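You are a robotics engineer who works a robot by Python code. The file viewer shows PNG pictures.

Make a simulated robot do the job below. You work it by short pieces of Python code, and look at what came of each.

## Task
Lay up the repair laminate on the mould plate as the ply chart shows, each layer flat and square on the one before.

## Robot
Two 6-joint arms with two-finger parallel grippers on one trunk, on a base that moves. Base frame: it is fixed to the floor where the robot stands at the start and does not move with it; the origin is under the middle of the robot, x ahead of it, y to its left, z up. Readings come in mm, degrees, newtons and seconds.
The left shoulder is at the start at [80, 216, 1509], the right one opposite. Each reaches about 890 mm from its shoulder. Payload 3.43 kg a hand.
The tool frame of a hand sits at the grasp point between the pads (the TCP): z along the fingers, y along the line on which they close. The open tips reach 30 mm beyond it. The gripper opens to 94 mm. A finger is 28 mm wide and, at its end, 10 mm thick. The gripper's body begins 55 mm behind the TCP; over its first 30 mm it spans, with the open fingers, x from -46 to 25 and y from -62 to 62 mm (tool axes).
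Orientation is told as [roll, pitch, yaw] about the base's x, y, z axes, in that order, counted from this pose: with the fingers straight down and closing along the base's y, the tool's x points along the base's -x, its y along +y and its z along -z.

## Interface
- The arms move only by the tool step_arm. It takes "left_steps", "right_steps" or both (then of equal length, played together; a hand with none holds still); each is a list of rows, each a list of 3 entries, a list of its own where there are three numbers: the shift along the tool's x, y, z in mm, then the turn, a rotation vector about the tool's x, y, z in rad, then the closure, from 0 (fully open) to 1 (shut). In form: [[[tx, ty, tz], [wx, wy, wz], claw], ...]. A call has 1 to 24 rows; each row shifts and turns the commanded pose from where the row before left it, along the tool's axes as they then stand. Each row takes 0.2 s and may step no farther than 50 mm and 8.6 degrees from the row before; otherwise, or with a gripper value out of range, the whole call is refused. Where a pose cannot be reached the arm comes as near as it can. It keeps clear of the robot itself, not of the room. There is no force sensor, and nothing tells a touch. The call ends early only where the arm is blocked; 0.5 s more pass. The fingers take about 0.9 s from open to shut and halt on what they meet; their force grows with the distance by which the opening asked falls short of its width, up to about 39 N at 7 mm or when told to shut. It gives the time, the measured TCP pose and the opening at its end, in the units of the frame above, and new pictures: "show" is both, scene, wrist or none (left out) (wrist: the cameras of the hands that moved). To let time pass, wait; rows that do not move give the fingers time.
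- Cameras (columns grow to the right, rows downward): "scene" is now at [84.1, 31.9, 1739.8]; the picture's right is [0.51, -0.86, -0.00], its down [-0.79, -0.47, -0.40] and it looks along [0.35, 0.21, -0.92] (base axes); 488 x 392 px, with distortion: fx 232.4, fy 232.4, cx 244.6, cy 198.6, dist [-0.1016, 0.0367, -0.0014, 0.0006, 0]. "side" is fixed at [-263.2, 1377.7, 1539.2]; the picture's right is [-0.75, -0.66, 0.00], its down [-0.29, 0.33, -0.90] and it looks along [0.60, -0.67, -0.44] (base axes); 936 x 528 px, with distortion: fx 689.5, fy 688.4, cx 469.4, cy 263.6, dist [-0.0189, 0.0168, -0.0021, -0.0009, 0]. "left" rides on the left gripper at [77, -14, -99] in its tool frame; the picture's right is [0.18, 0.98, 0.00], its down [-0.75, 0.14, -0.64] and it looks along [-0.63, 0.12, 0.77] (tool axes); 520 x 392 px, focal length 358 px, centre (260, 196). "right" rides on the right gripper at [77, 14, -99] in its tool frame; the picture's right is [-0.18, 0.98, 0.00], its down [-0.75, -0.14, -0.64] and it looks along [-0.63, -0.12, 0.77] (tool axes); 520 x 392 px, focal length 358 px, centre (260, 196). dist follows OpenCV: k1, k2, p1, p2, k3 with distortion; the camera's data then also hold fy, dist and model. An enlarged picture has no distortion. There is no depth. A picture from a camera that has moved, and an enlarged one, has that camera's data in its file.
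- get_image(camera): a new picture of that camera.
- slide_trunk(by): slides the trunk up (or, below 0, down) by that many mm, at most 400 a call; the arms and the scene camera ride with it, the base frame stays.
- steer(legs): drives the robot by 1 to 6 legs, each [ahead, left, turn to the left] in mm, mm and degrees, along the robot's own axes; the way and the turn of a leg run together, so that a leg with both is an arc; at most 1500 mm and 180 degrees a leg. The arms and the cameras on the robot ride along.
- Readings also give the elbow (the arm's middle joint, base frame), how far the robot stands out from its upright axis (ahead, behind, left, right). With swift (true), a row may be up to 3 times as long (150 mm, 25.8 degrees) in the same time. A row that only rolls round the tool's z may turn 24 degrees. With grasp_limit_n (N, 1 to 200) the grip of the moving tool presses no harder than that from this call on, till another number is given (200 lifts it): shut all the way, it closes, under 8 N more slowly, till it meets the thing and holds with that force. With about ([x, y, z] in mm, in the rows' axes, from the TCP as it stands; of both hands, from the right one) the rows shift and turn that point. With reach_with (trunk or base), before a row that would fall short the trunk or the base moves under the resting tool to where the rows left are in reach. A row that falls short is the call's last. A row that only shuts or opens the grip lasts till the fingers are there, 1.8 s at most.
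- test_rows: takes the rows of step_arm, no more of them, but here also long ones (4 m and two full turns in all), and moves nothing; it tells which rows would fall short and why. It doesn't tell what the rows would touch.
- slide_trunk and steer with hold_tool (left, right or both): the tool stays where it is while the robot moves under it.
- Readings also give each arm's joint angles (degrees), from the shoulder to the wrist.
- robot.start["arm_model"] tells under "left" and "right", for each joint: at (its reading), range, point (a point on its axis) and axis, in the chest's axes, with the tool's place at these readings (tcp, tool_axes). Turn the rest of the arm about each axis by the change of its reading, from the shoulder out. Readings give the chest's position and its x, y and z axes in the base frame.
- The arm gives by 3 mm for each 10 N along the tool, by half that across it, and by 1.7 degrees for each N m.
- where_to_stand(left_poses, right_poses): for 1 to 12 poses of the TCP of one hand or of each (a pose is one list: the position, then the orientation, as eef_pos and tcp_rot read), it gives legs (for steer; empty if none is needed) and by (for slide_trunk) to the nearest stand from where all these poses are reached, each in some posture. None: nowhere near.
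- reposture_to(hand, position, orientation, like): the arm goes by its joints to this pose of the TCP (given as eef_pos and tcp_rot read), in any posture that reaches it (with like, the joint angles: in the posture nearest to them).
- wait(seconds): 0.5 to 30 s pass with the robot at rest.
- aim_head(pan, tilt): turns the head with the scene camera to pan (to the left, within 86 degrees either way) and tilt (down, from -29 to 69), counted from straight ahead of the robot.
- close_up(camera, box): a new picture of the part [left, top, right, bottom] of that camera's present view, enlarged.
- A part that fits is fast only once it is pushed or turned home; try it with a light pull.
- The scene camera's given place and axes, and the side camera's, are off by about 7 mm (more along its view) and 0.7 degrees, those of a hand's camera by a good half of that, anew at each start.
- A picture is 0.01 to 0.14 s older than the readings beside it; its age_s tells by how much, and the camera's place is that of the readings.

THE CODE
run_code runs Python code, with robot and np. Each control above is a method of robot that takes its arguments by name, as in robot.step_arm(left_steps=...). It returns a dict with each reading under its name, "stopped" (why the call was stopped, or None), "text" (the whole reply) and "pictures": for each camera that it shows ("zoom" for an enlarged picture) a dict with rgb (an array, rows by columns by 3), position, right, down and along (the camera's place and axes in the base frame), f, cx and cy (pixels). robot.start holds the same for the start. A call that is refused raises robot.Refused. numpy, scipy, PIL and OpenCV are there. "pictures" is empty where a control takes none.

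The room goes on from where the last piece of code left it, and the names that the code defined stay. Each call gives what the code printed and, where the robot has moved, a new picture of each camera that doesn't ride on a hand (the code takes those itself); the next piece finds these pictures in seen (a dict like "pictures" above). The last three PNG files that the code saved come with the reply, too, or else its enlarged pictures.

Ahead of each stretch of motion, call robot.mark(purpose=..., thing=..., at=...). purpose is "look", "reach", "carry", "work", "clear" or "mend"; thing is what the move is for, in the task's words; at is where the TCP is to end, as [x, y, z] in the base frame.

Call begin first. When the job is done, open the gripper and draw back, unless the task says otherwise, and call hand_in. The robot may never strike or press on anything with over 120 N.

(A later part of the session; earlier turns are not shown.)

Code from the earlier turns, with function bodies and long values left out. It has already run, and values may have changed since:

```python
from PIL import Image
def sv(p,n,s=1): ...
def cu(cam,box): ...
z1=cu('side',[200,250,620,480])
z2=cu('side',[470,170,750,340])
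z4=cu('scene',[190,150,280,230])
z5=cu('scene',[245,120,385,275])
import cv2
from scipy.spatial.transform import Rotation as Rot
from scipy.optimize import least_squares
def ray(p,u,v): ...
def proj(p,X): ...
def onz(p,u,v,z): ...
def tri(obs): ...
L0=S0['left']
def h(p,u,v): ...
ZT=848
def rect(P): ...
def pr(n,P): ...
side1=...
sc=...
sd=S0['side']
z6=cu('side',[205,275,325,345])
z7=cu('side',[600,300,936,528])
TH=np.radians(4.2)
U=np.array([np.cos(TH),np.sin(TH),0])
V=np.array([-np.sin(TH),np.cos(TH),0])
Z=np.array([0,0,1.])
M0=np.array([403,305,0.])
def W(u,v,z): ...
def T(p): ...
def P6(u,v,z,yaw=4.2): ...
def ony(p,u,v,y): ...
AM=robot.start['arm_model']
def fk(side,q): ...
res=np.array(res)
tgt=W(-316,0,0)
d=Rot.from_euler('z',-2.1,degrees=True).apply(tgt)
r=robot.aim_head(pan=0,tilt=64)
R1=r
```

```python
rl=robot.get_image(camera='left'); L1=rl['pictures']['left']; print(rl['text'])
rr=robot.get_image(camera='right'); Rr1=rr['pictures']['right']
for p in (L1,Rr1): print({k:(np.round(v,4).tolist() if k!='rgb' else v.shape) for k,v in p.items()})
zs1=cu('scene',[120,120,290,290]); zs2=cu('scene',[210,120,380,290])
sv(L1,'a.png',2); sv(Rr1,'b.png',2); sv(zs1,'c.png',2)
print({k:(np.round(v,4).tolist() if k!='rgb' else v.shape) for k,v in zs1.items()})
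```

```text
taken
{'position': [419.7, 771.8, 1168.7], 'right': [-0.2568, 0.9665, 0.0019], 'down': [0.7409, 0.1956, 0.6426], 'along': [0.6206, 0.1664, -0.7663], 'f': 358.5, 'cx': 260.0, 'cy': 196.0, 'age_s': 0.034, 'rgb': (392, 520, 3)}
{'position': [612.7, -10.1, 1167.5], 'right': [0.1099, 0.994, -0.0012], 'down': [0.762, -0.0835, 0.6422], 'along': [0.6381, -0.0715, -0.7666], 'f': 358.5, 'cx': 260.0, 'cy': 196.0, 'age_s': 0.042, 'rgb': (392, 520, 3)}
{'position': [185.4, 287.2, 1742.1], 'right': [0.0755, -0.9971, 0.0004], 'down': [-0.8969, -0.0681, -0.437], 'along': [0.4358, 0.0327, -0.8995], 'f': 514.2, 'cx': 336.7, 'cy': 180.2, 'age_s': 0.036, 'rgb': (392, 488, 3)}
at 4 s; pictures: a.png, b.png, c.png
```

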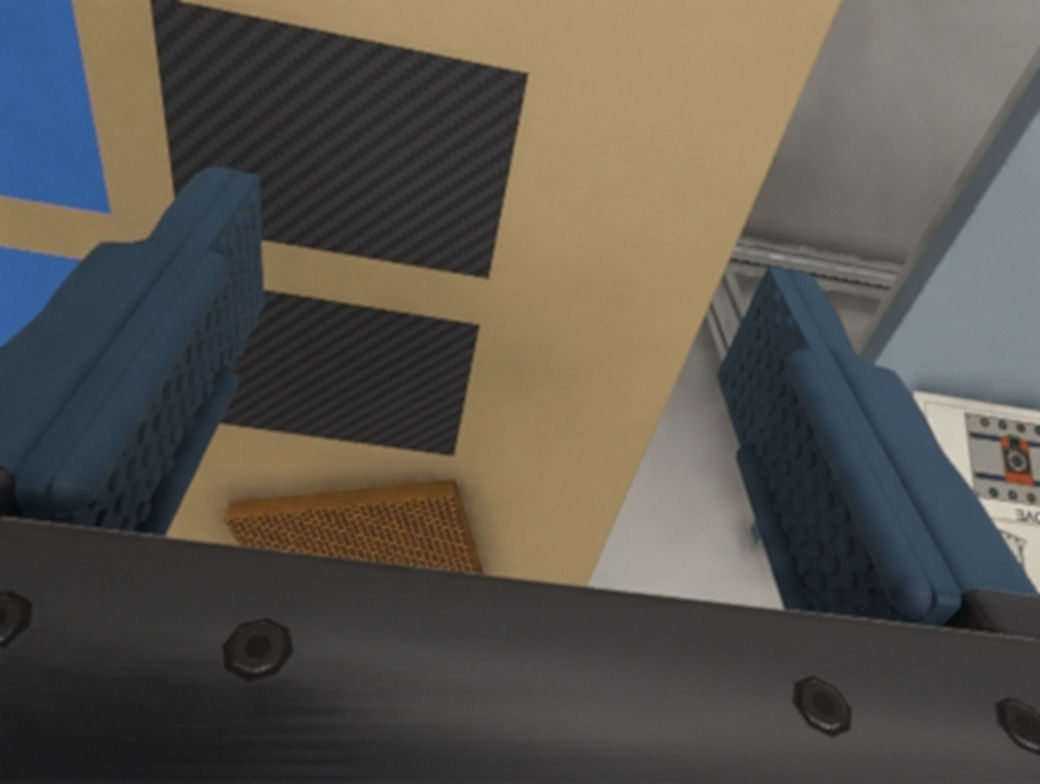

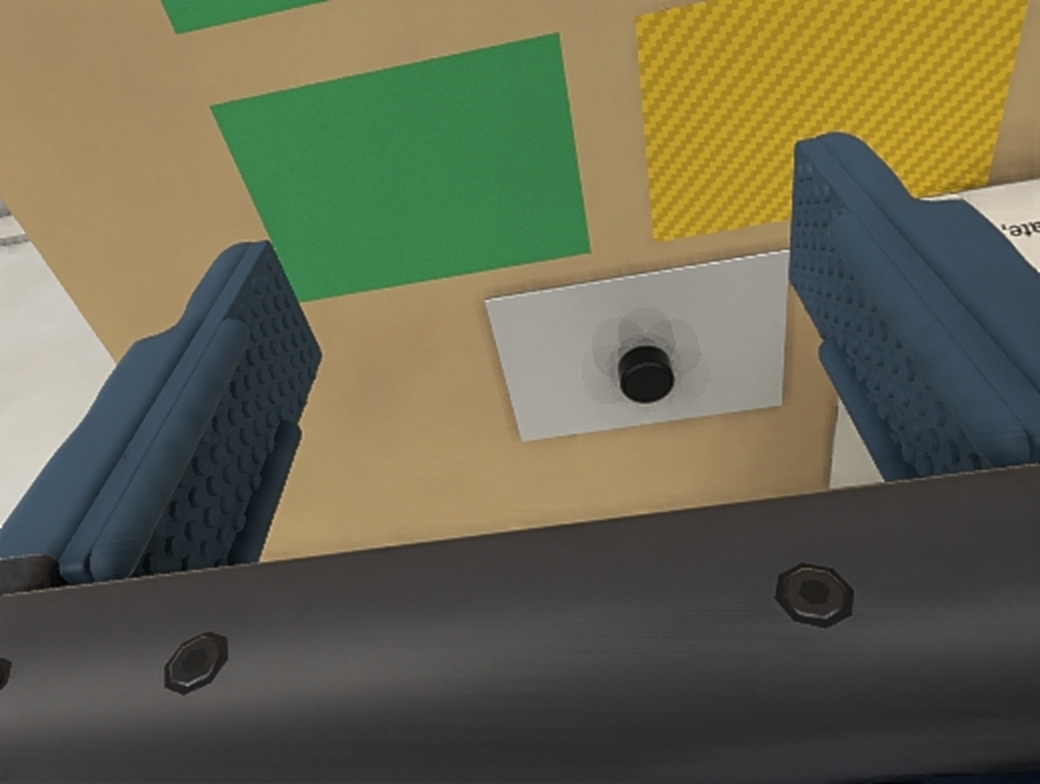

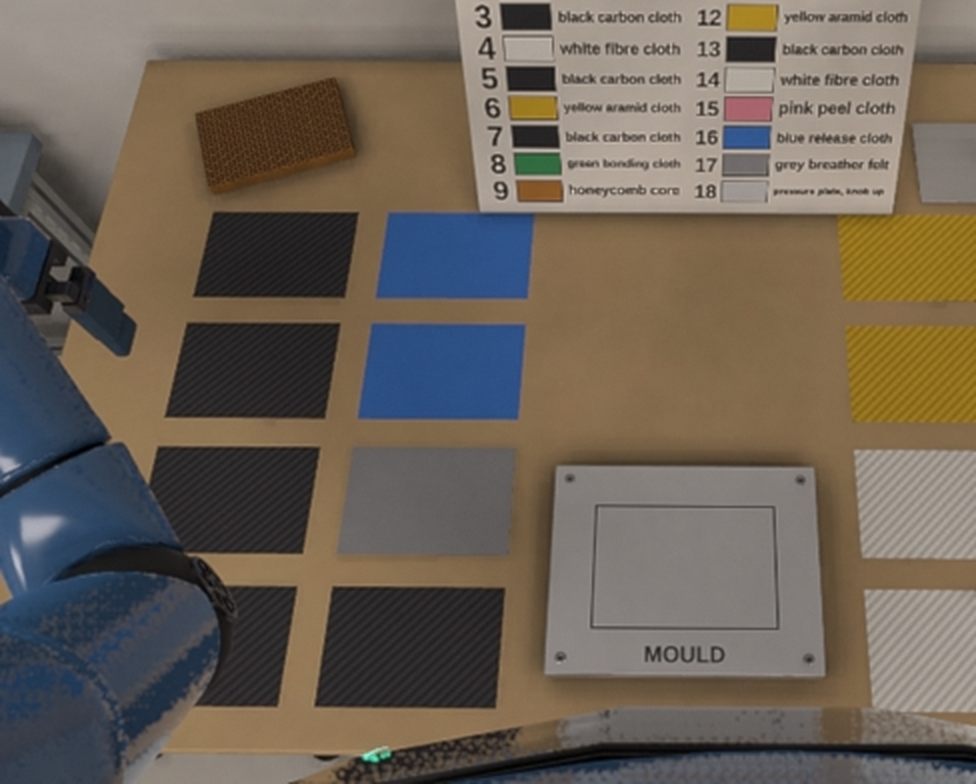

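```python
from scipy.ndimage import map_coordinates, gaussian_filter
GRID={'k5':(0,1),'grey':(1,1),'blueN':(2,1),'blueF':(3,1),'k4':(0,2),'k3':(1,2),'k2':(2,2),'k1':(3,2),
      'whiteN':(0,-1),'whiteF':(1,-1),'yelN':(2,-1),'yelF':(3,-1),'pinkN':(0,-2),'pinkF':(1,-2),'greenN':(2,-2),'greenF':(3,-2)}
# G = M0x,M0y,th,ZT,hm,a,pv,u0,pu,ow,ol
G=np.array([405,305,4.2,848,20,235,180,-60,130,106,156.])
def frame(G):
    t=np.radians(G[2]); return np.array([G[0],G[1],0]),np.array([np.cos(t),np.sin(t),0]),np.array([-np.sin(t),np.cos(t),0])
def cuv(G,n):
    i,j=GRID[n]; return G[7]+i*G[8], np.sign(j)*(G[5]+(abs(j)-1)*G[6])
CS=[(1,1),(1,-1),(-1,-1),(-1,1)]
def corners(G,n):
    o,u,v=frame(G)
    if n=='mould': return np.array([o+a*G[9]/2*u+b*G[10]/2*v+(G[3]+G[4])*Z for a,b in CS])
    cu_,cv_=cuv(G,n); return np.array([o+(cu_+a*50)*u+(cv_+b*75)*v+(G[3]+(1.5 if n=='grey' else .5))*Z for a,b in CS])
def corr(p,e,n=None):
    A=np.stack([p['right'],p['down'],p['along']],1).astype(float)
    uu,_,vt=np.linalg.svd(A); A=uu@vt
    q=dict(p); q['position']=np.array(p['position'])+A@e[:3]
    A=A@Rot.from_rotvec(np.radians(e[3:6])).as_matrix()
    if n is not None:
        q['position']=q['position']+n[:3]; A=Rot.from_rotvec(np.radians(n[3:6])).as_matrix()@A
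    q['right'],q['down'],q['along']=A.T; return q
PICS={'z1':('side',z1),'z2':('side',z2),'z4':('scene',z4),'z5':('scene',z5),'L0':('left',L0),'L1':('left',L1),'R1':('right',Rr1),'zs1':('scene',zs1),'zs2':('scene',zs2)}
GRP={'z1':'side','z2':'side','z4':'sc0','z5':'sc0','zs1':'sc1','zs2':'sc1'}
man=[]
for n,q in side1.items():
    for k,a in enumerate(q):
        if not(n=='blueF' and k==1): man.append(('z1',n,k,a))
for k,a in enumerate([(228,392),(349,308),(484,349),(370,440)]): man.append(('z2','mould',k,a))
for n,k,a in [('whiteN',0,(484,319)),('whiteN',1,(575,249)),('whiteN',2,(698,284)),('whiteN',3,(617,358)),('pinkN',1,(666,176)),('pinkN',2,(784,208)),('greenF',1,(271,79))]: man.append(('z2',n,k,a))
H=lambda a:(a[0]/2-.25,a[1]/2-.25)
for n,q in sc.items():
    if n!='plate':
        for k,a in enumerate(q): man.append(('z5',n,k,H(a)))
for k,a in enumerate([(345,217),(663,360),(551,565),(223,411)]): man.append(('z4','mould',k,H(a)))
for n,k,a in [('blueN',2,(464,231)),('blueN',1,(453,388)),('blueN',3,(767,263)),('blueN',0,(710,412)),('grey',1,(469,176)),('grey',0,(789,211)),('k3',1,(851,216)),('blueF',2,(449,427)),('mould',0,(268,14))]: man.append(('L0',n,k,H(a)))
for n,k,a in [('k2',3,(528,72)),('k2',0,(490,278)),('k1',3,(479,324)),('k1',0,(454,455)),('blueN',0,(110,213))]: man.append(('L1',n,k,H(a)))
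for n,k,a in [('greenF',2,(210,105)),('greenF',3,(559,33)),('greenF',0,(592,252)),('greenN',1,(176,34)),('yelF',2,(636,16)),('yelF',1,(654,242))]: man.append(('R1',n,k,H(a)))
for n,k,a in [('k1',0,(213,212)),('k1',2,(345,297)),('k5',0,(333,587)),('k5',2,(496,708)),('mould',0,(596,505)),('mould',2,(778,629)),('whiteF',0,(854,450)),('yelN',0,(845,325))]: man.append(('zs1',n,k,H(a)))
CAMS=['scene','side','left','right']
def unpack(x,groups):
    G=x[:11]; E={c:x[11+6*i:17+6*i] for i,c in enumerate(CAMS)}; N={g:x[35+6*i:41+6*i] for i,g in enumerate(groups)}; return G,E,N
def priors(G,E,N):
    r=[]
    for c in CAMS:
        s=(np.array([4,4,7,.45,.45,.45]) if c in('scene','side') else np.array([2.5,2.5,3,.3,.3,.3])); r+=list(E[c]/s)
    for g in N: r+=list(N[g]/np.array([1,1,.7,.07,.07,.07]))
    return r
groups=sorted({GRP.get(k,k) for k in PICS})
def f(x):
    G,E,N=unpack(x,groups); C={k:corr(p,E[c],N[GRP.get(k,k)]) for k,(c,p) in PICS.items()}
    r=[]
    for k,n,i,a in man: r+=list((proj(C[k],corners(G,n)[i])[0]-a)/.8)
    return np.array(r+priors(G,E,N))
s=least_squares(f,np.r_[G,np.zeros(24+6*len(groups))],loss='soft_l1')
G,E,N=unpack(s.x,groups); np.set_printoptions(precision=2)
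print(G); print(E); print(np.abs(s.fun[:2*len(man)]).mean(),np.abs(s.fun).max())
print(np.sqrt(np.diag(np.linalg.inv(s.jac.T@s.jac)))[:11])
```

```text
[400.46 306.19   4.1  855.89  19.85 230.96 180.46 -65.06 128.44 105.3  156.14]
{'scene': array([-10.19,   0.61,  -4.94,  -0.56,  -0.21,  -0.07]), 'side': array([ 2.04,  1.55, -9.69,  0.4 , -0.1 ,  0.11]), 'left': array([ 0.92,  0.97,  1.65, -0.17,  0.14, -0.22]), 'right': array([-3.41,  3.25,  3.97, -0.32, -0.54,  0.2 ])}
0.459271466881456 2.740379434002591
[2.39 2.42 0.14 2.61 0.41 0.46 0.33 0.35 0.22 0.48 0.61]
at 4 s; pictures: none, as the robot has not moved
```

```python
def edge_pts(p,A,B,n=10,rad=4,line=False,lo=.1,hi=.9,thr=6):
    img=p.setdefault('_f',p['rgb'].astype(float))
    a,b=proj(p,np.array([A,B])); 
    if (A-p['position'])@p['along']<20 or (B-p['position'])@p['along']<20: return []
    t=(b-a)/np.linalg.norm(b-a); nr=np.array([-t[1],t[0]]); out=[]
    ss=np.arange(-rad-2,rad+2.01,.25); hw=max(1,min(6,np.linalg.norm(b-a)/n/2))
    for s in np.linspace(lo,hi,n):
        c=proj(p,A+(B-A)*s)[0]
        P=c+ss[:,None,None]*nr+np.linspace(-hw,hw,9)[None,:,None]*t
        if P[...,0].min()<1 or P[...,1].min()<1 or P[...,0].max()>img.shape[1]-2 or P[...,1].max()>img.shape[0]-2: continue
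        pr_=np.stack([map_coordinates(img[...,k],[P[...,1],P[...,0]],order=1).mean(1) for k in range(3)],1)
        pr_=gaussian_filter(pr_,(2,0),mode='nearest')
        if line: g=np.median(pr_.sum(1))-pr_.sum(1); g/=3
        else: g=np.linalg.norm(np.gradient(pr_,axis=0),axis=1)*4
        i=8+np.argmax(g[8:-8])
        if g[i]<thr or i in(8,len(g)-9): continue
        den=g[i-1]-2*g[i]+g[i+1]; off=.5*(g[i-1]-g[i+1])/den if den<0 else 0
        out.append((c+(ss[i]+off*.25)*nr, pr_[max(i-8,0)], pr_[min(i+8,len(g)-1)]))
    return out
def dline(p,A,B,pts):
    a,b=proj(p,np.array([A,B])); t=(b-a)/np.linalg.norm(b-a); return (pts-a)@np.array([-t[1],t[0]])
def istable(c): return c[0]>c[1]*1.08 and c[1]>c[2]*1.15 and c[2]>c[0]*.4 and c[0]>70
EOBS={}
def collect(k,G,E,N,names=None,rad=4):
    c,p=PICS[k]; q=corr(p,E[c],N.get(GRP.get(k,k))); out=[]
    for n in (names or list(GRID)+['mould']):
        C=corners(G,n)
        for i in range(4):
            e=edge_pts(q,C[i],C[(i+1)%4],n=6,line=(n=='mould'),rad=rad)
            if n!='mould': e=[x for x in e if istable(x[1])!=istable(x[2])]
            else: e=[x for x in e if min(x[1].min(),x[2].min())>90 and np.ptp(x[1])<30 and np.ptp(x[2])<30]
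            if len(e)>=2:
                pts=np.array([x[0] for x in e]); d=dline(q,C[i],C[(i+1)%4],pts)
                keep=np.abs(d-np.median(d))<1.2
                if keep.sum()>=2: out.append((n,i,pts[keep]))
    EOBS[k]=out
EXTRA=[]
def solve(G,E,N):
    groups=sorted({GRP.get(k,k) for k in PICS})
    def f(x):
        G,E,N=unpack(x,groups); r=[]; CC={n:corners(G,n) for n in list(GRID)+['mould']}
        for k,(c,p) in PICS.items():
            q=corr(p,E[c],N[GRP.get(k,k)])
            for n,i,pts in EOBS[k]: r.append(dline(q,CC[n][i],CC[n][(i+1)%4],pts)/.6)
        for fn in EXTRA: r.append(np.atleast_1d(fn(G,E,N)))
        r=np.concatenate(r); r=np.sign(r)*np.sqrt(np.log1p(r*r))
        return np.r_[r,priors(G,E,N)]
    s=least_squares(f,np.r_[G,np.concatenate([E[c] for c in CAMS]),np.concatenate([N.get(g,np.zeros(6)) for g in groups])],max_nfev=15)
    print('rms',np.sqrt((s.fun**2).mean()),'sd',np.sqrt(np.diag(np.linalg.inv(s.jac.T@s.jac)))[:5])
    return unpack(s.x,groups)
for k in PICS: collect(k,G,E,N)
print({k:len(v) for k,v in EOBS.items()})
G,E,N=solve(G,E,N); print(G);print(E);print(N)
def Rtool(rpy): return Rot.from_euler('xyz',rpy,degrees=True).as_matrix()@np.diag([-1.,1,-1])
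def overlay(p,polys,s=2,col=(255,0,0)):
    im=cv2.resize(p['rgb'],None,fx=s,fy=s,interpolation=cv2.INTER_CUBIC)
    for P in polys:
        uv=(proj(p,np.array(P))+.5)*s-.5
        cv2.polylines(im,[np.round(uv*16).astype(np.int32)],True,col,1,cv2.LINE_AA,4)
    return im
def tips(pos,R,w): return [[pos+R@np.array([a,sg*(w/2+b),30]) for a,b in [(14,0),(14,10),(-14,10),(-14,0)]] for sg in(1,-1)]
for nm,k,sdn in [('a.png','L1','left'),('b.png','R1','right')]:
    q=corr(PICS[k][1],E[sdn],N[k])
    Image.fromarray(overlay(q,[corners(G,n) for n in GRID if GRID[n][0]>1]+tips(np.array(R1[sdn+'_eef_pos']),Rtool(R1[sdn+'_tcp_rot']),94.1))).save(nm)
zt=cu('side',[290,200,420,320]); q=corr(zt,E['side'],N['side'])
Image.fromarray(overlay(q,tips(np.array(R1['left_eef_pos']),Rtool(R1['left_tcp_rot']),94.1),s=1)).save('c.png')
```

```text
{'z1': 40, 'z2': 42, 'z4': 11, 'z5': 38, 'L0': 15, 'L1': 9, 'R1': 7, 'zs1': 47, 'zs2': 43}
rms 0.31307772830564695 sd [1.65 1.54 0.11 1.81 0.12]
[401.46 305.79   4.09 856.67  19.82 230.07 179.98 -65.1  128.02 105.07 155.37]
{'scene': array([-8.96, -0.77, -2.3 , -0.61, -0.22, -0.09]), 'side': array([ 2.91,  1.43, -4.24,  0.41, -0.11,  0.15]), 'left': array([ 0.85,  0.75,  1.56, -0.24,  0.01, -0.41]), 'right': array([-3.35,  3.57,  3.83, -0.2 , -0.39,  0.33])}
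{'L0': array([ 0.35, -0.43, -0.55, -0.01, -0.02, -0.02]), 'L1': array([-0.22,  0.59,  0.53, -0.  ,  0.  ,  0.04]), 'R1': array([ 0.65, -0.61,  0.02, -0.01, -0.01, -0.03]), 'sc0': array([-0.42,  1.13,  0.03, -0.  ,  0.01, -0.01]), 'sc1': array([-0.14, -0.64, -0.01,  0.  ,  0.  ,  0.01]), 'side': array([-0.21, -0.03, -0.02, -0.  , -0.01,  0.  ])}
at 4 s; pictures: a.png, b.png, c.png
```

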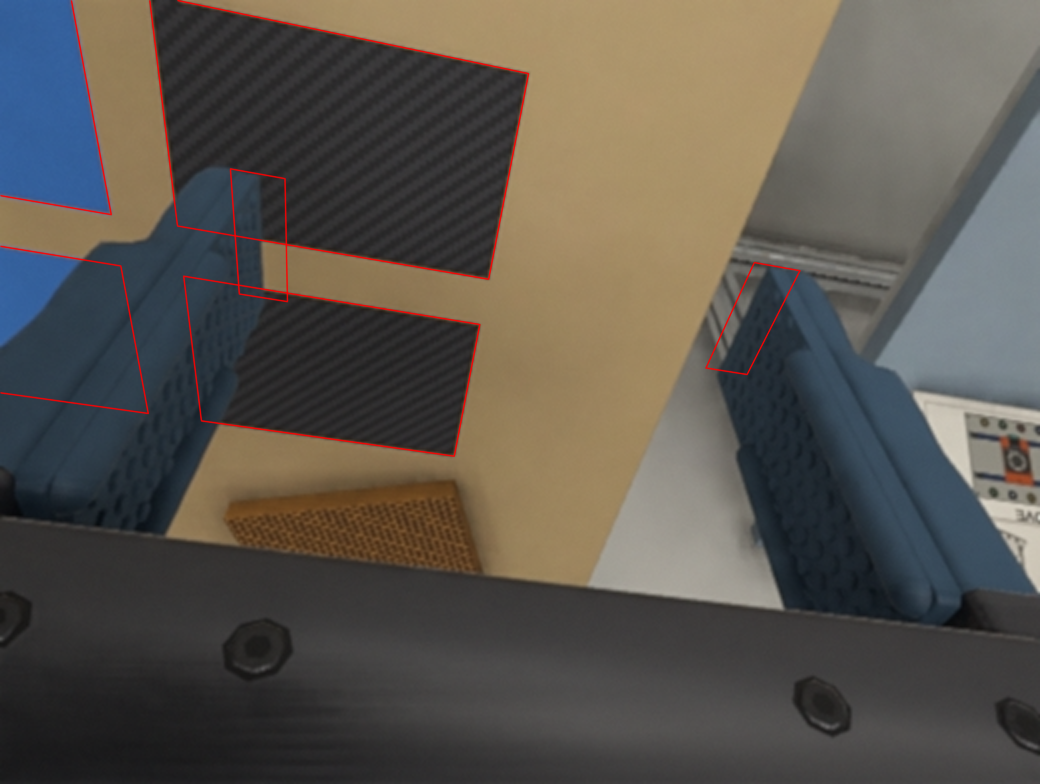

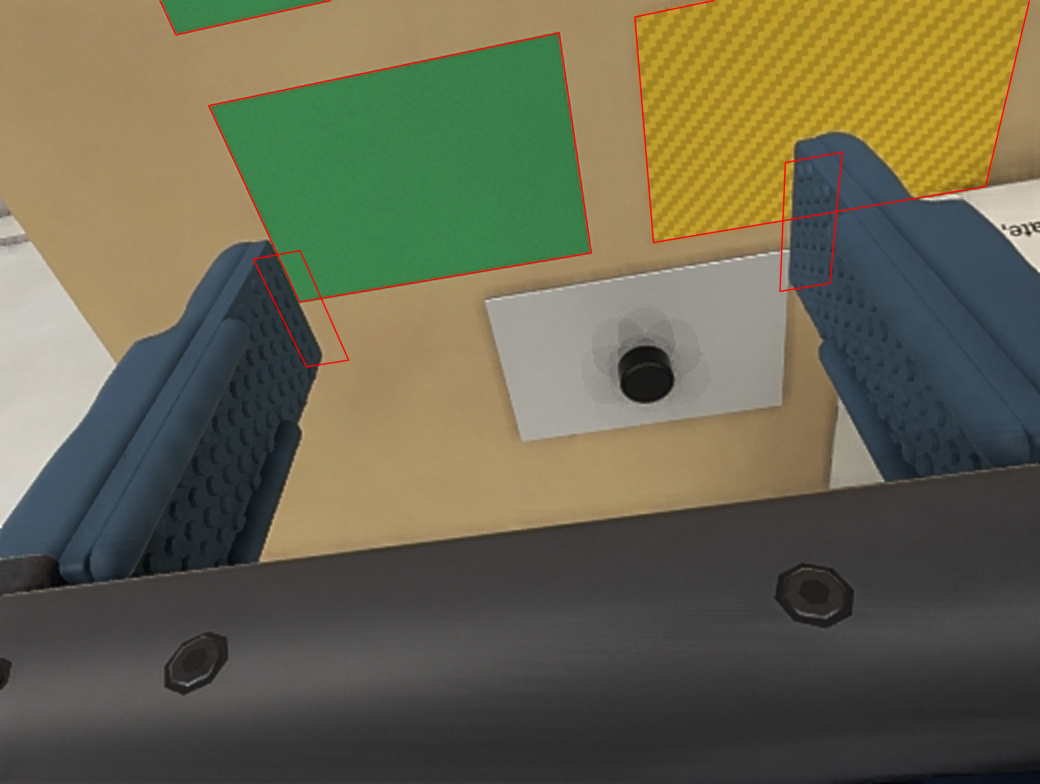

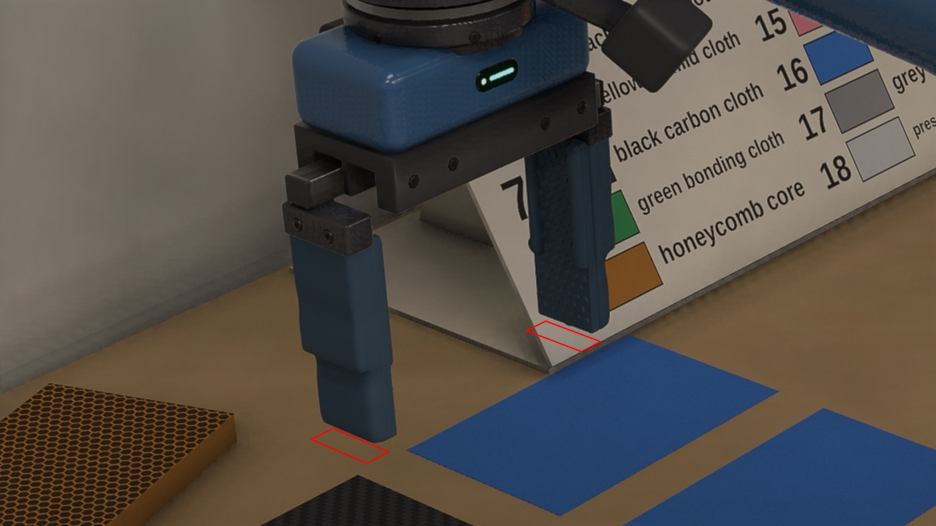

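```python
def toolcam(p,pos,R):
    q=dict(p); q['position']=R.T@(p['position']-pos)
    for k in('right','down','along'): q[k]=R.T@p[k]
    return q
for sdn,p,prs in [('left',L1,[((259,177),(768,268)),((263,305),(720,375))]),('right',Rr1,[((270,241),(795,143)),((322,355),(790,280))])]:
    pos=np.array(R1[sdn+'_eef_pos']);R=Rtool(R1[sdn+'_tcp_rot'])
    for e in (np.zeros(6),E[sdn]):
        q=toolcam(corr(p,e),pos,R); print(sdn,q['position'])
        for a,b in prs:
            s=least_squares(lambda x:np.r_[proj(q,[x[0],x[1]-47.05,x[2]])[0]-H(a),proj(q,[x[0],x[1]+47.05,x[2]])[0]-H(b)],[0,0,30]); print('  ',s.x,s.fun)
sv(cu('left',[60,60,200,200]),'a.png',2); sv(cu('side',[520,85,600,165]),'b.png')
```

```text
left [ 79.28 -15.4  -99.7 ]
   [20.19 -3.39 19.76] [-0.17  0.98  0.18 -1.07]
   [-5.66 -3.48 18.7 ] [-0.05  0.33  0.05 -0.36]
left [ 77.88 -14.28 -98.99]
   [18.24 -2.35 20.22] [-0.03  0.14  0.03 -0.16]
   [-7.6  -2.29 19.02] [ 0.06 -0.4  -0.07  0.43]
right [ 79.7   15.02 -98.  ]
   [26.33  4.93 21.33] [-0.24 -1.37  0.22  1.25]
   [-0.11  5.23 20.58] [-0.1  -0.67  0.1   0.62]
right [ 75.21  10.77 -97.36]
   [21.54 -0.16 21.7 ] [-0.06 -0.35  0.06  0.31]
   [-4.88 -0.08 20.87] [ 0.01  0.08 -0.01 -0.07]
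at 4 s; pictures: a.png, b.png
```

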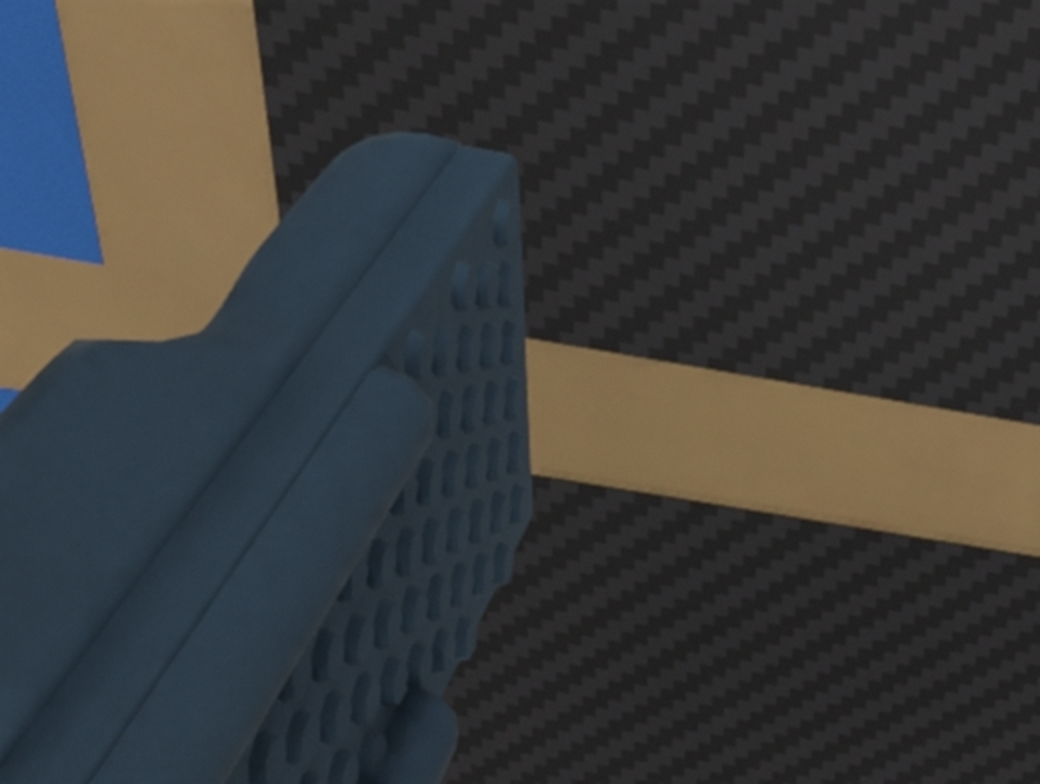

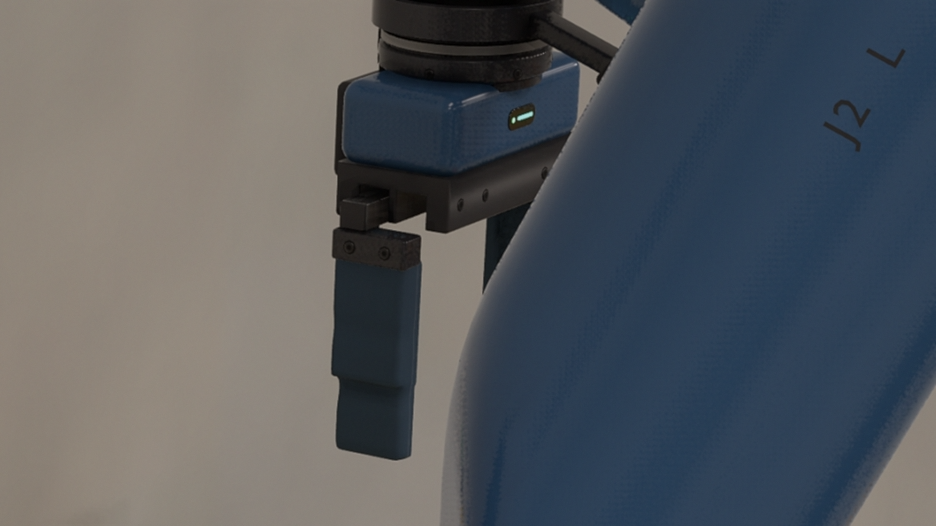

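```python
from scipy.spatial.transform import Slerp
def setG():
    global M0,U,V,YAW,ZT
    M0,U,V=frame(G); YAW=G[2]; ZT=G[3]
setG()
cmd={'left':[np.array([498.0,793.8,1069.0]),Rtool([0,0,4.27]),0.],'right':[np.array([692.5,-18.2,1069.4]),Rtool([0,0,4.27]),0.]}
LOG=[]
def claw(w): return float(np.clip(1-w/94.1,0,1))
def RY(yaw=0,pitch=0,roll=0): return Rtool([roll,pitch,YAW+yaw])
def rows_from(side,poses):
    p,R,c=cmd[side]; rows=[]
    for p2,R2,c2 in poses:
        rows.append([[float(x) for x in R.T@(p2-p)],[float(x) for x in Rot.from_matrix(R.T@R2).as_rotvec()],float(c2)]); p,R=p2,R2
    return rows
def curve(P,rad):
    P=[np.array(p,float) for p in P]; out=[P[0]]
    for i in range(1,len(P)-1):
        a,b=P[i-1]-P[i],P[i+1]-P[i]; la,lb=np.linalg.norm(a),np.linalg.norm(b)
        if la<1e-6 or lb<1e-6: out.append(P[i]); continue
        ra=min(rad,la*(.5 if i>1 else .7)); rb=min(rad,lb*(.5 if i<len(P)-2 else .7))
        A,B=P[i]+a/la*ra,P[i]+b/lb*rb
        out+= [(1-t)**2*A+2*t*(1-t)*P[i]+t*t*B for t in np.linspace(0,1,12)]
    out.append(P[-1]); return np.array(out)
def plan(side,way,R=None,w=None,v=40,rad=50,n=None,start=None,rspan=(0,1),wspan=(0,1),ramp=.25):
    p0,R0,c0=start or cmd[side]; R=R0 if R is None else R; c1=c0 if w is None else claw(w)
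    C=curve([p0]+list(way),rad); s=np.r_[0,np.cumsum(np.linalg.norm(np.diff(C,axis=0),axis=1))]
    ang=np.degrees(Rot.from_matrix(R0.T@R).magnitude())/(rspan[1]-rspan[0])
    if n is None: n=max(1,int(np.ceil(max(s[-1]/v,ang/7.5)/(1-ramp))))
    t=np.linspace(0,1,2001); vel=np.minimum(1,np.minimum(t,1-t)/max(ramp,1e-6)); F=np.cumsum(vel); F/=F[-1]
    sl=Slerp([0,1],Rot.from_matrix([R0,R])); out=[]
    for i in range(1,n+1):
        fr=np.interp(i/n,t,F); g=lambda sp:float(np.clip((fr-sp[0])/(sp[1]-sp[0]),0,1))
        out.append([np.array([np.interp(fr*s[-1],s,C[:,k]) for k in range(3)]),sl(g(rspan)).as_matrix(),c0+(c1-c0)*g(wspan)])
    return out
def run(left=None,right=None,show='none',quiet=False,**kw):
    PL={k:list(v) for k,v in (('left',left),('right',right)) if v}
    n=max(len(v) for v in PL.values())
    for v in PL.values(): v+= [v[-1]]*(n-len(v))
    for i in range(0,n,24):
        a={k+'_steps':rows_from(k,v[i:i+24]) for k,v in PL.items()}
        r=robot.step_arm(**a,show=(show if i+24>=n else 'none'),**kw)
        for k,v in PL.items(): cmd[k]=list(v[i:i+24][-1])
        LOG.append((r,{k:list(v) for k,v in cmd.items()}))
        bad=r['stopped'] or 'short' in r['text']
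        if bad: print('!!',r['text']); raise RuntimeError('stopped')
    if not quiet:
        for k in PL:
            m=np.array(r[k+'_eef_pos']); print(k,'t',r['time_s'],'uv',T(m),'z',m[2],'err',m-cmd[k][0],'rot',r[k+'_tcp_rot'],'w',r[k+'_gripper_width'],'chest',r['chest position'][2])
    return r
def test(left=None,right=None):
    PL={k:list(v) for k,v in (('left',left),('right',right)) if v}
    return robot.test_rows(**{k+'_steps':rows_from(k,v) for k,v in PL.items()})['text']
def mark(purpose,thing,at): robot.mark(purpose=purpose,thing=thing,at=[float(x) for x in at])
u,v=cuv(G,'blueN'); print(u,v)
pl=plan('left',[W(u,v,1000),W(u,v,945)],R=RY(),w=50,rad=80)
print(len(pl),test(left=pl))
mark('reach','blue release cloth',W(u,v,880))
r=run(left=pl,show='wrist'); print(r['text'])
L2=r['pictures']['left']; R2=r
q=corr(L2,E['left'])
Image.fromarray(overlay(q,[corners(G,n) for n in('blueN','blueF')]+tips(np.array(r['left_eef_pos']),Rtool(r['left_tcp_rot']),r['left_gripper_width']))).save('a.png')
```

```text
190.94300261171833 230.0696233883323
11 every row is in reach
left t 7.1 uv [190.43 228.93] z 946.9 err [-0.43 -1.18  1.9 ] rot [-0.1, 0.2, 4.1] w 51.4 chest 1509.7
time_s: 7.1
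left_eef_pos: [575.1, 547.7, 946.9]
left_tcp_rot: [-0.1, 0.2, 4.1]
left_gripper_width: 51.4
left_joint angles: [2.2, 10.9, 0.0, 84.5, 0.0, -95.5, -2.4]
left_elbow: [255.7, 511.0, 1160.0]
right_eef_pos: [693.4, -19.3, 1069.1]
right_tcp_rot: [0.0, 0.0, 4.3]
right_gripper_width: 94.0
right_joint angles: [14.3, 27.8, 0.0, 81.2, 0.0, -109.1, -14.3]
right_elbow: [383.1, 37.0, 1204.8]
left joints allow a turn about the tool's z of: [170.0, -170.0]
trunk travel left (down, up): [-840.0, 0.0]
robot x, y, heading: [88.3, 282.4, 4.2]
stands out: [625.0, 401.0, 377.0, 405.0]
chest position: [91.0, 279.6, 1509.7]
chest axes: [[0.9972, 0.0744, -0.0002], [-0.0744, 0.9972, -0.0001], [0.0002, 0.0001, 1.0]]
head pan, tilt: [0.1, 64.1]
at 7 s; pictures: scene, side, a.png
```

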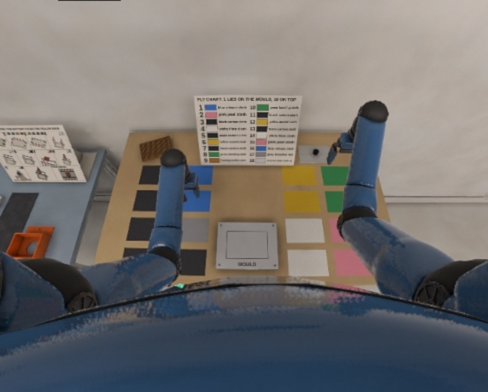

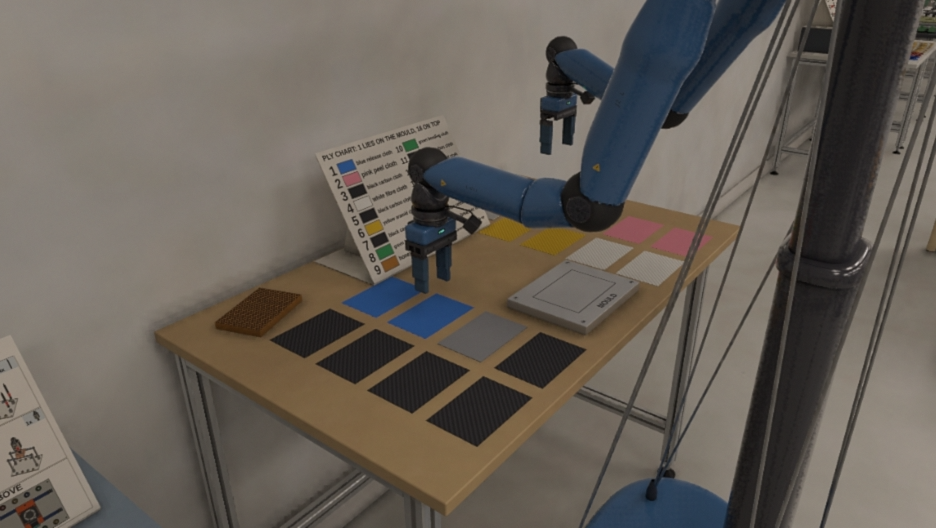

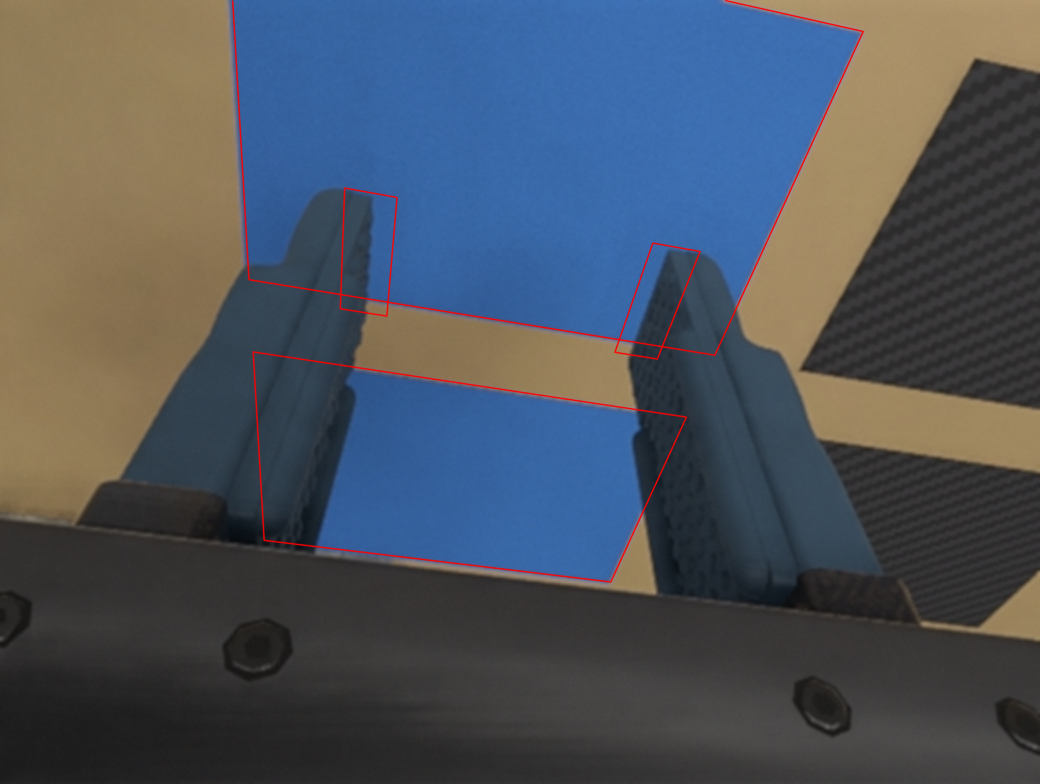

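```python
PICS['L2']=('left',L2); collect('L2',G,E,N,rad=5)
G,E,N=solve(G,E,N); print(G);print(E);print(N); setG()
zt=cu('side',[380,215,500,345]); q=corr(zt,E['side'],N['side'])
Image.fromarray(overlay(q,tips(np.array(R2['left_eef_pos']),Rtool(R2['left_tcp_rot']),R2['left_gripper_width']+8)+[corners(G,'blueN')],s=1)).save('c.png')
print({k:(np.round(v,4).tolist() if k!='rgb' else v.shape) for k,v in zt.items() if k!='_f'})
```

```text
rms 0.31246926444474526 sd [1.64 1.52 0.11 1.8  0.12]
[401.54 305.68   4.08 856.76  19.82 230.1  180.03 -65.11 128.05 105.09 155.4 ]
{'scene': array([-8.91, -0.83, -2.53, -0.61, -0.21, -0.08]), 'side': array([ 2.73,  1.28, -4.39,  0.41, -0.1 ,  0.15]), 'left': array([ 1.1 ,  0.6 ,  1.8 , -0.26, -0.01, -0.44]), 'right': array([-3.5 ,  3.72,  3.78, -0.21, -0.39,  0.34])}
{'L0': array([ 0.35, -0.57, -0.27, -0.  , -0.02, -0.04]), 'L1': array([-0.17,  0.47,  0.7 , -0.01, -0.  ,  0.04]), 'L2': array([-0.07,  0.29, -0.48, -0.  ,  0.  ,  0.02]), 'R1': array([ 0.66, -0.64,  0.03, -0.01, -0.01, -0.03]), 'sc0': array([-0.45,  1.12,  0.04, -0.  ,  0.01, -0.01]), 'sc1': array([-0.11, -0.65, -0.01,  0.  ,  0.  ,  0.01]), 'side': array([-0.2 , -0.03, -0.02, -0.  , -0.01,  0.  ])}
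{'position': [-263.2, 1377.7, 1539.2], 'right': [-0.747, -0.6648, 0.0], 'down': [-0.2937, 0.33, -0.8971], 'along': [0.5964, -0.6701, -0.4418], 'f': 2782.8, 'cx': 586.7, 'cy': 196.2, 'age_s': 0.029, 'rgb': (526, 936, 3)}
at 7 s; pictures: c.png
```

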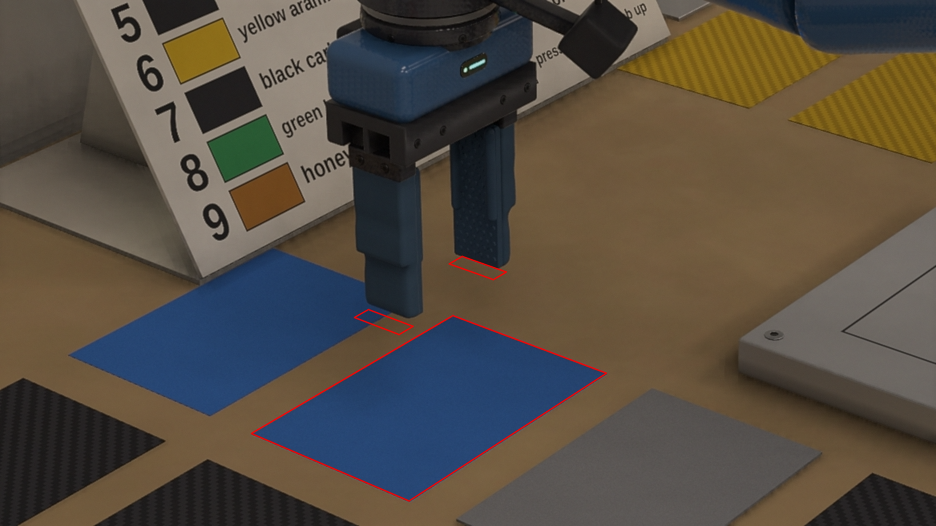

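```python
zz=cu('left',[130,60,400,260]); sv(zz,'a.png',2); print({k:(np.round(v,4).tolist() if k!='rgb' else v.shape) for k,v in zz.items() if k!='_f'})
u,v=cuv(G,'blueN')
r=run(left=plan('left',[W(u,v,888)],v=20),show='none')
def wp(side='left'): return robot.get_image(camera=side)['pictures'][side]
L3=wp(); R3=r
q=corr(L3,E['left'])
Image.fromarray(overlay(q,[corners(G,n) for n in('blueN','blueF')]+tips(np.array(r['left_eef_pos']),Rtool(r['left_tcp_rot']),r['left_gripper_width']))).save('b.png')
zt=cu('side',[380,265,490,345]); q=corr(zt,E['side'],N['side'])
Image.fromarray(overlay(q,tips(np.array(r['left_eef_pos']),Rtool(r['left_tcp_rot']),r['left_gripper_width'])+[corners(G,'blueN')],s=1)).save('c.png')
```

```text
{'position': [497.4, 527.8, 1047.9], 'right': [-0.2536, 0.9673, 0.0009], 'down': [0.7443, 0.1946, 0.6389], 'along': [0.6179, 0.1627, -0.7693], 'f': 690.5, 'cx': 250.4, 'cy': 265.3, 'age_s': 0.037, 'rgb': (392, 520, 3)}
left t 8.6 uv [189.79 228.5 ] z 889.4 err [-1.07 -1.68  1.4 ] rot [-0.1, 0.2, 4.1] w 50.1 chest 1509.0
at 9 s; pictures: scene, side, a.png, b.png, c.png
```

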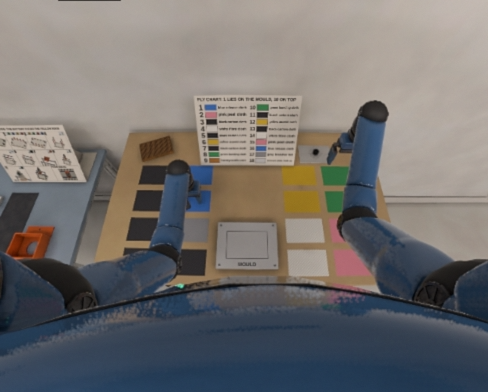

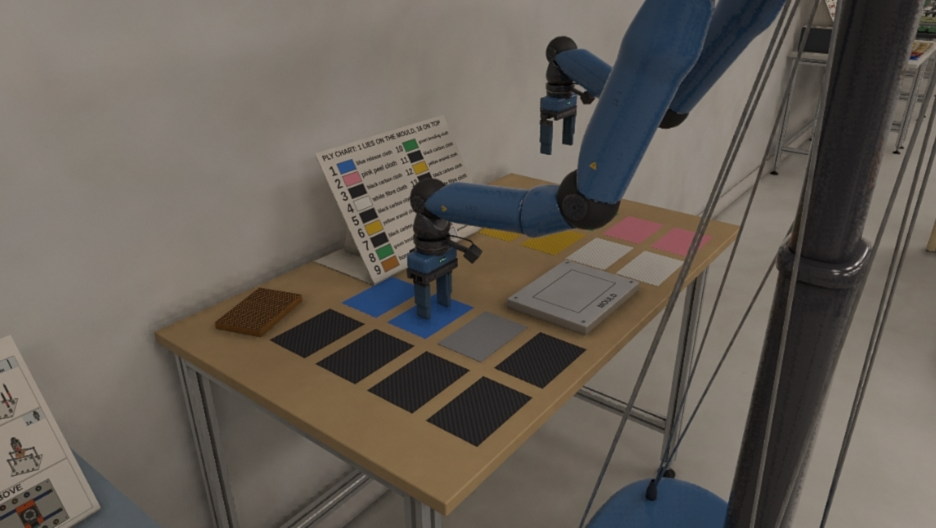

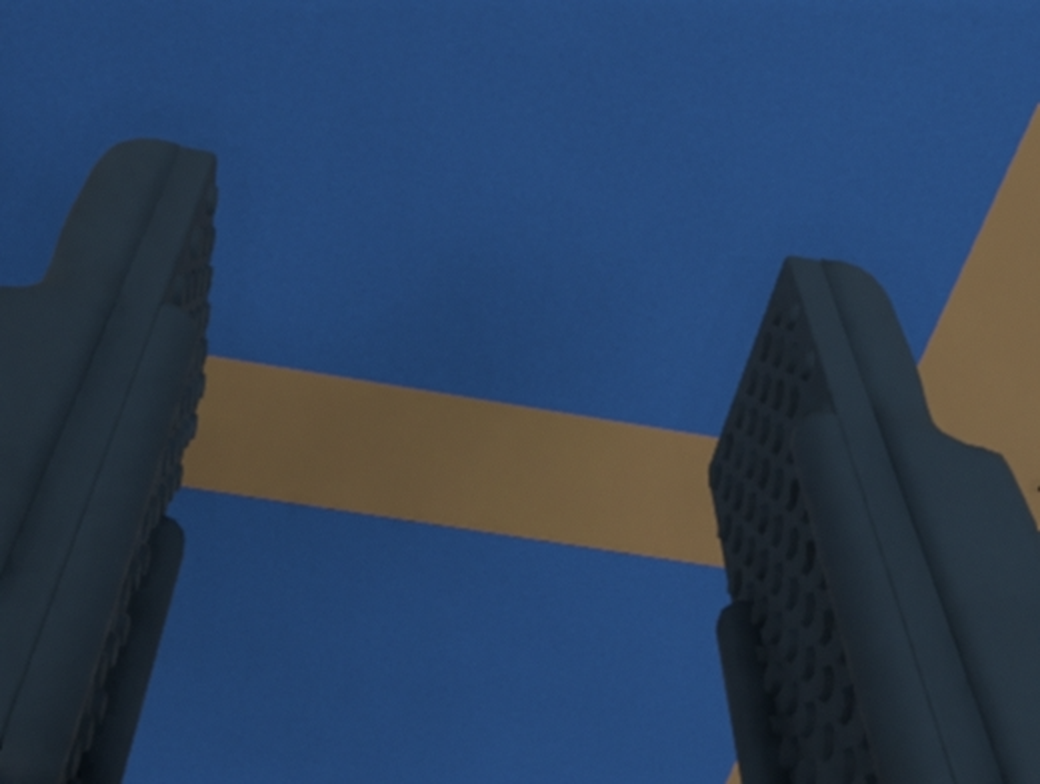

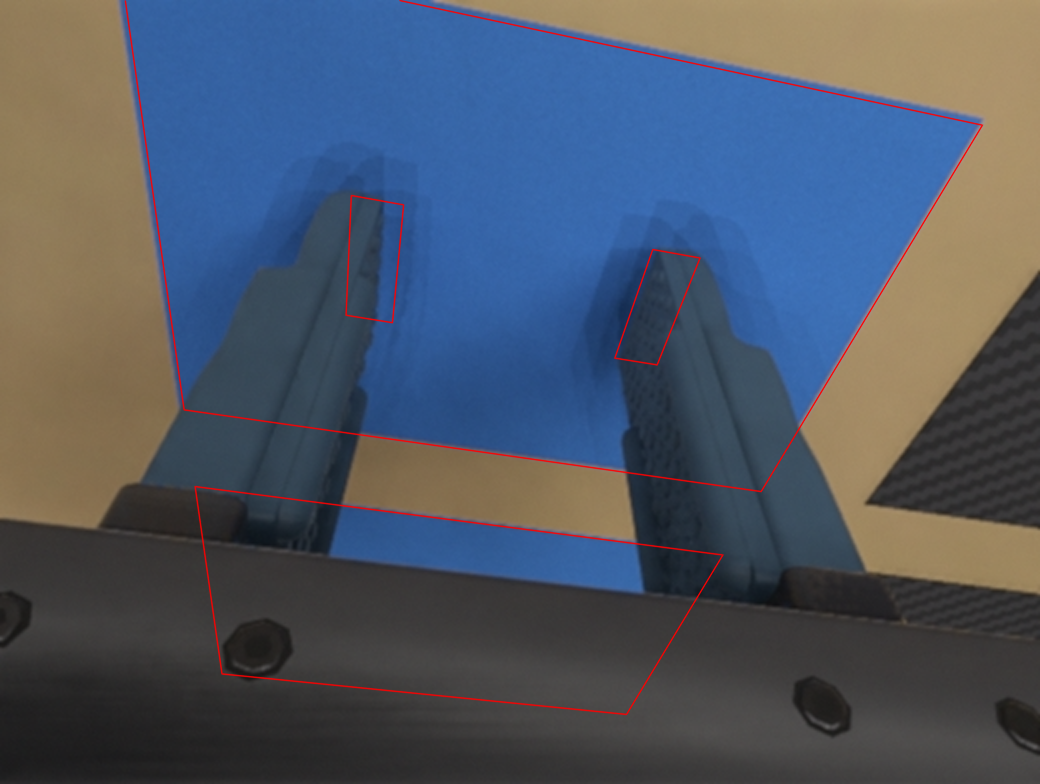

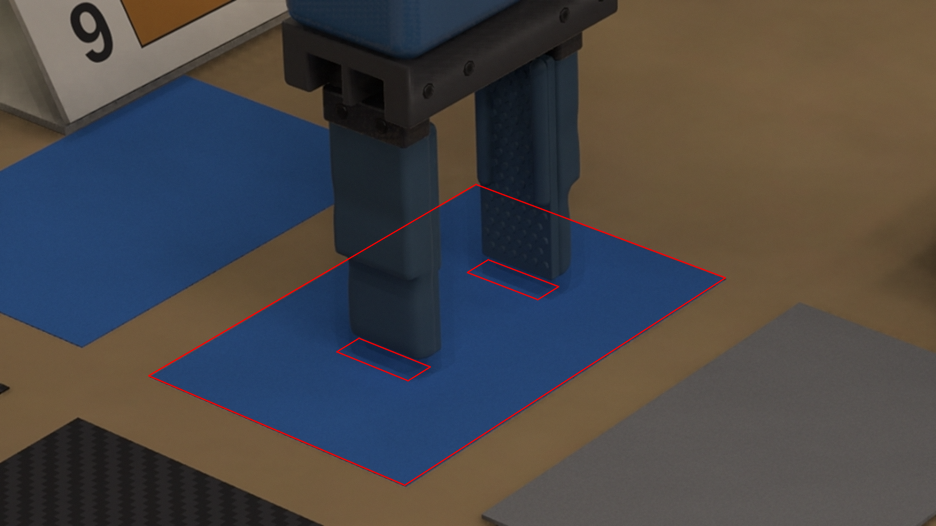

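```python
u,v=cuv(G,'blueN')
for zc in (882,878,875):
    r=run(left=plan('left',[W(u-4,v+1.5,zc)],n=1))
    e=r['left_eef_pos'][2]-zc
    if e>2.8: break
L4=wp(); R4=r
q=corr(L4,E['left'])
Image.fromarray(overlay(q,[corners(G,n) for n in('blueN','blueF')])).save('b.png')
sv(cu('side',[380,265,490,345]),'c.png')
```

```text
left t 9.2 uv [186.45 229.44] z 883.5 err [-0.38 -2.19  1.5 ] rot [-0.1, 0.2, 4.1] w 50.1 chest 1509.0
left t 9.7 uv [185.39 230.02] z 881.4 err [-1.48 -1.69  3.4 ] rot [-0.1, 0.1, 4.1] w 50.1 chest 1509.4
at 10 s; pictures: scene, side, b.png, c.png
```

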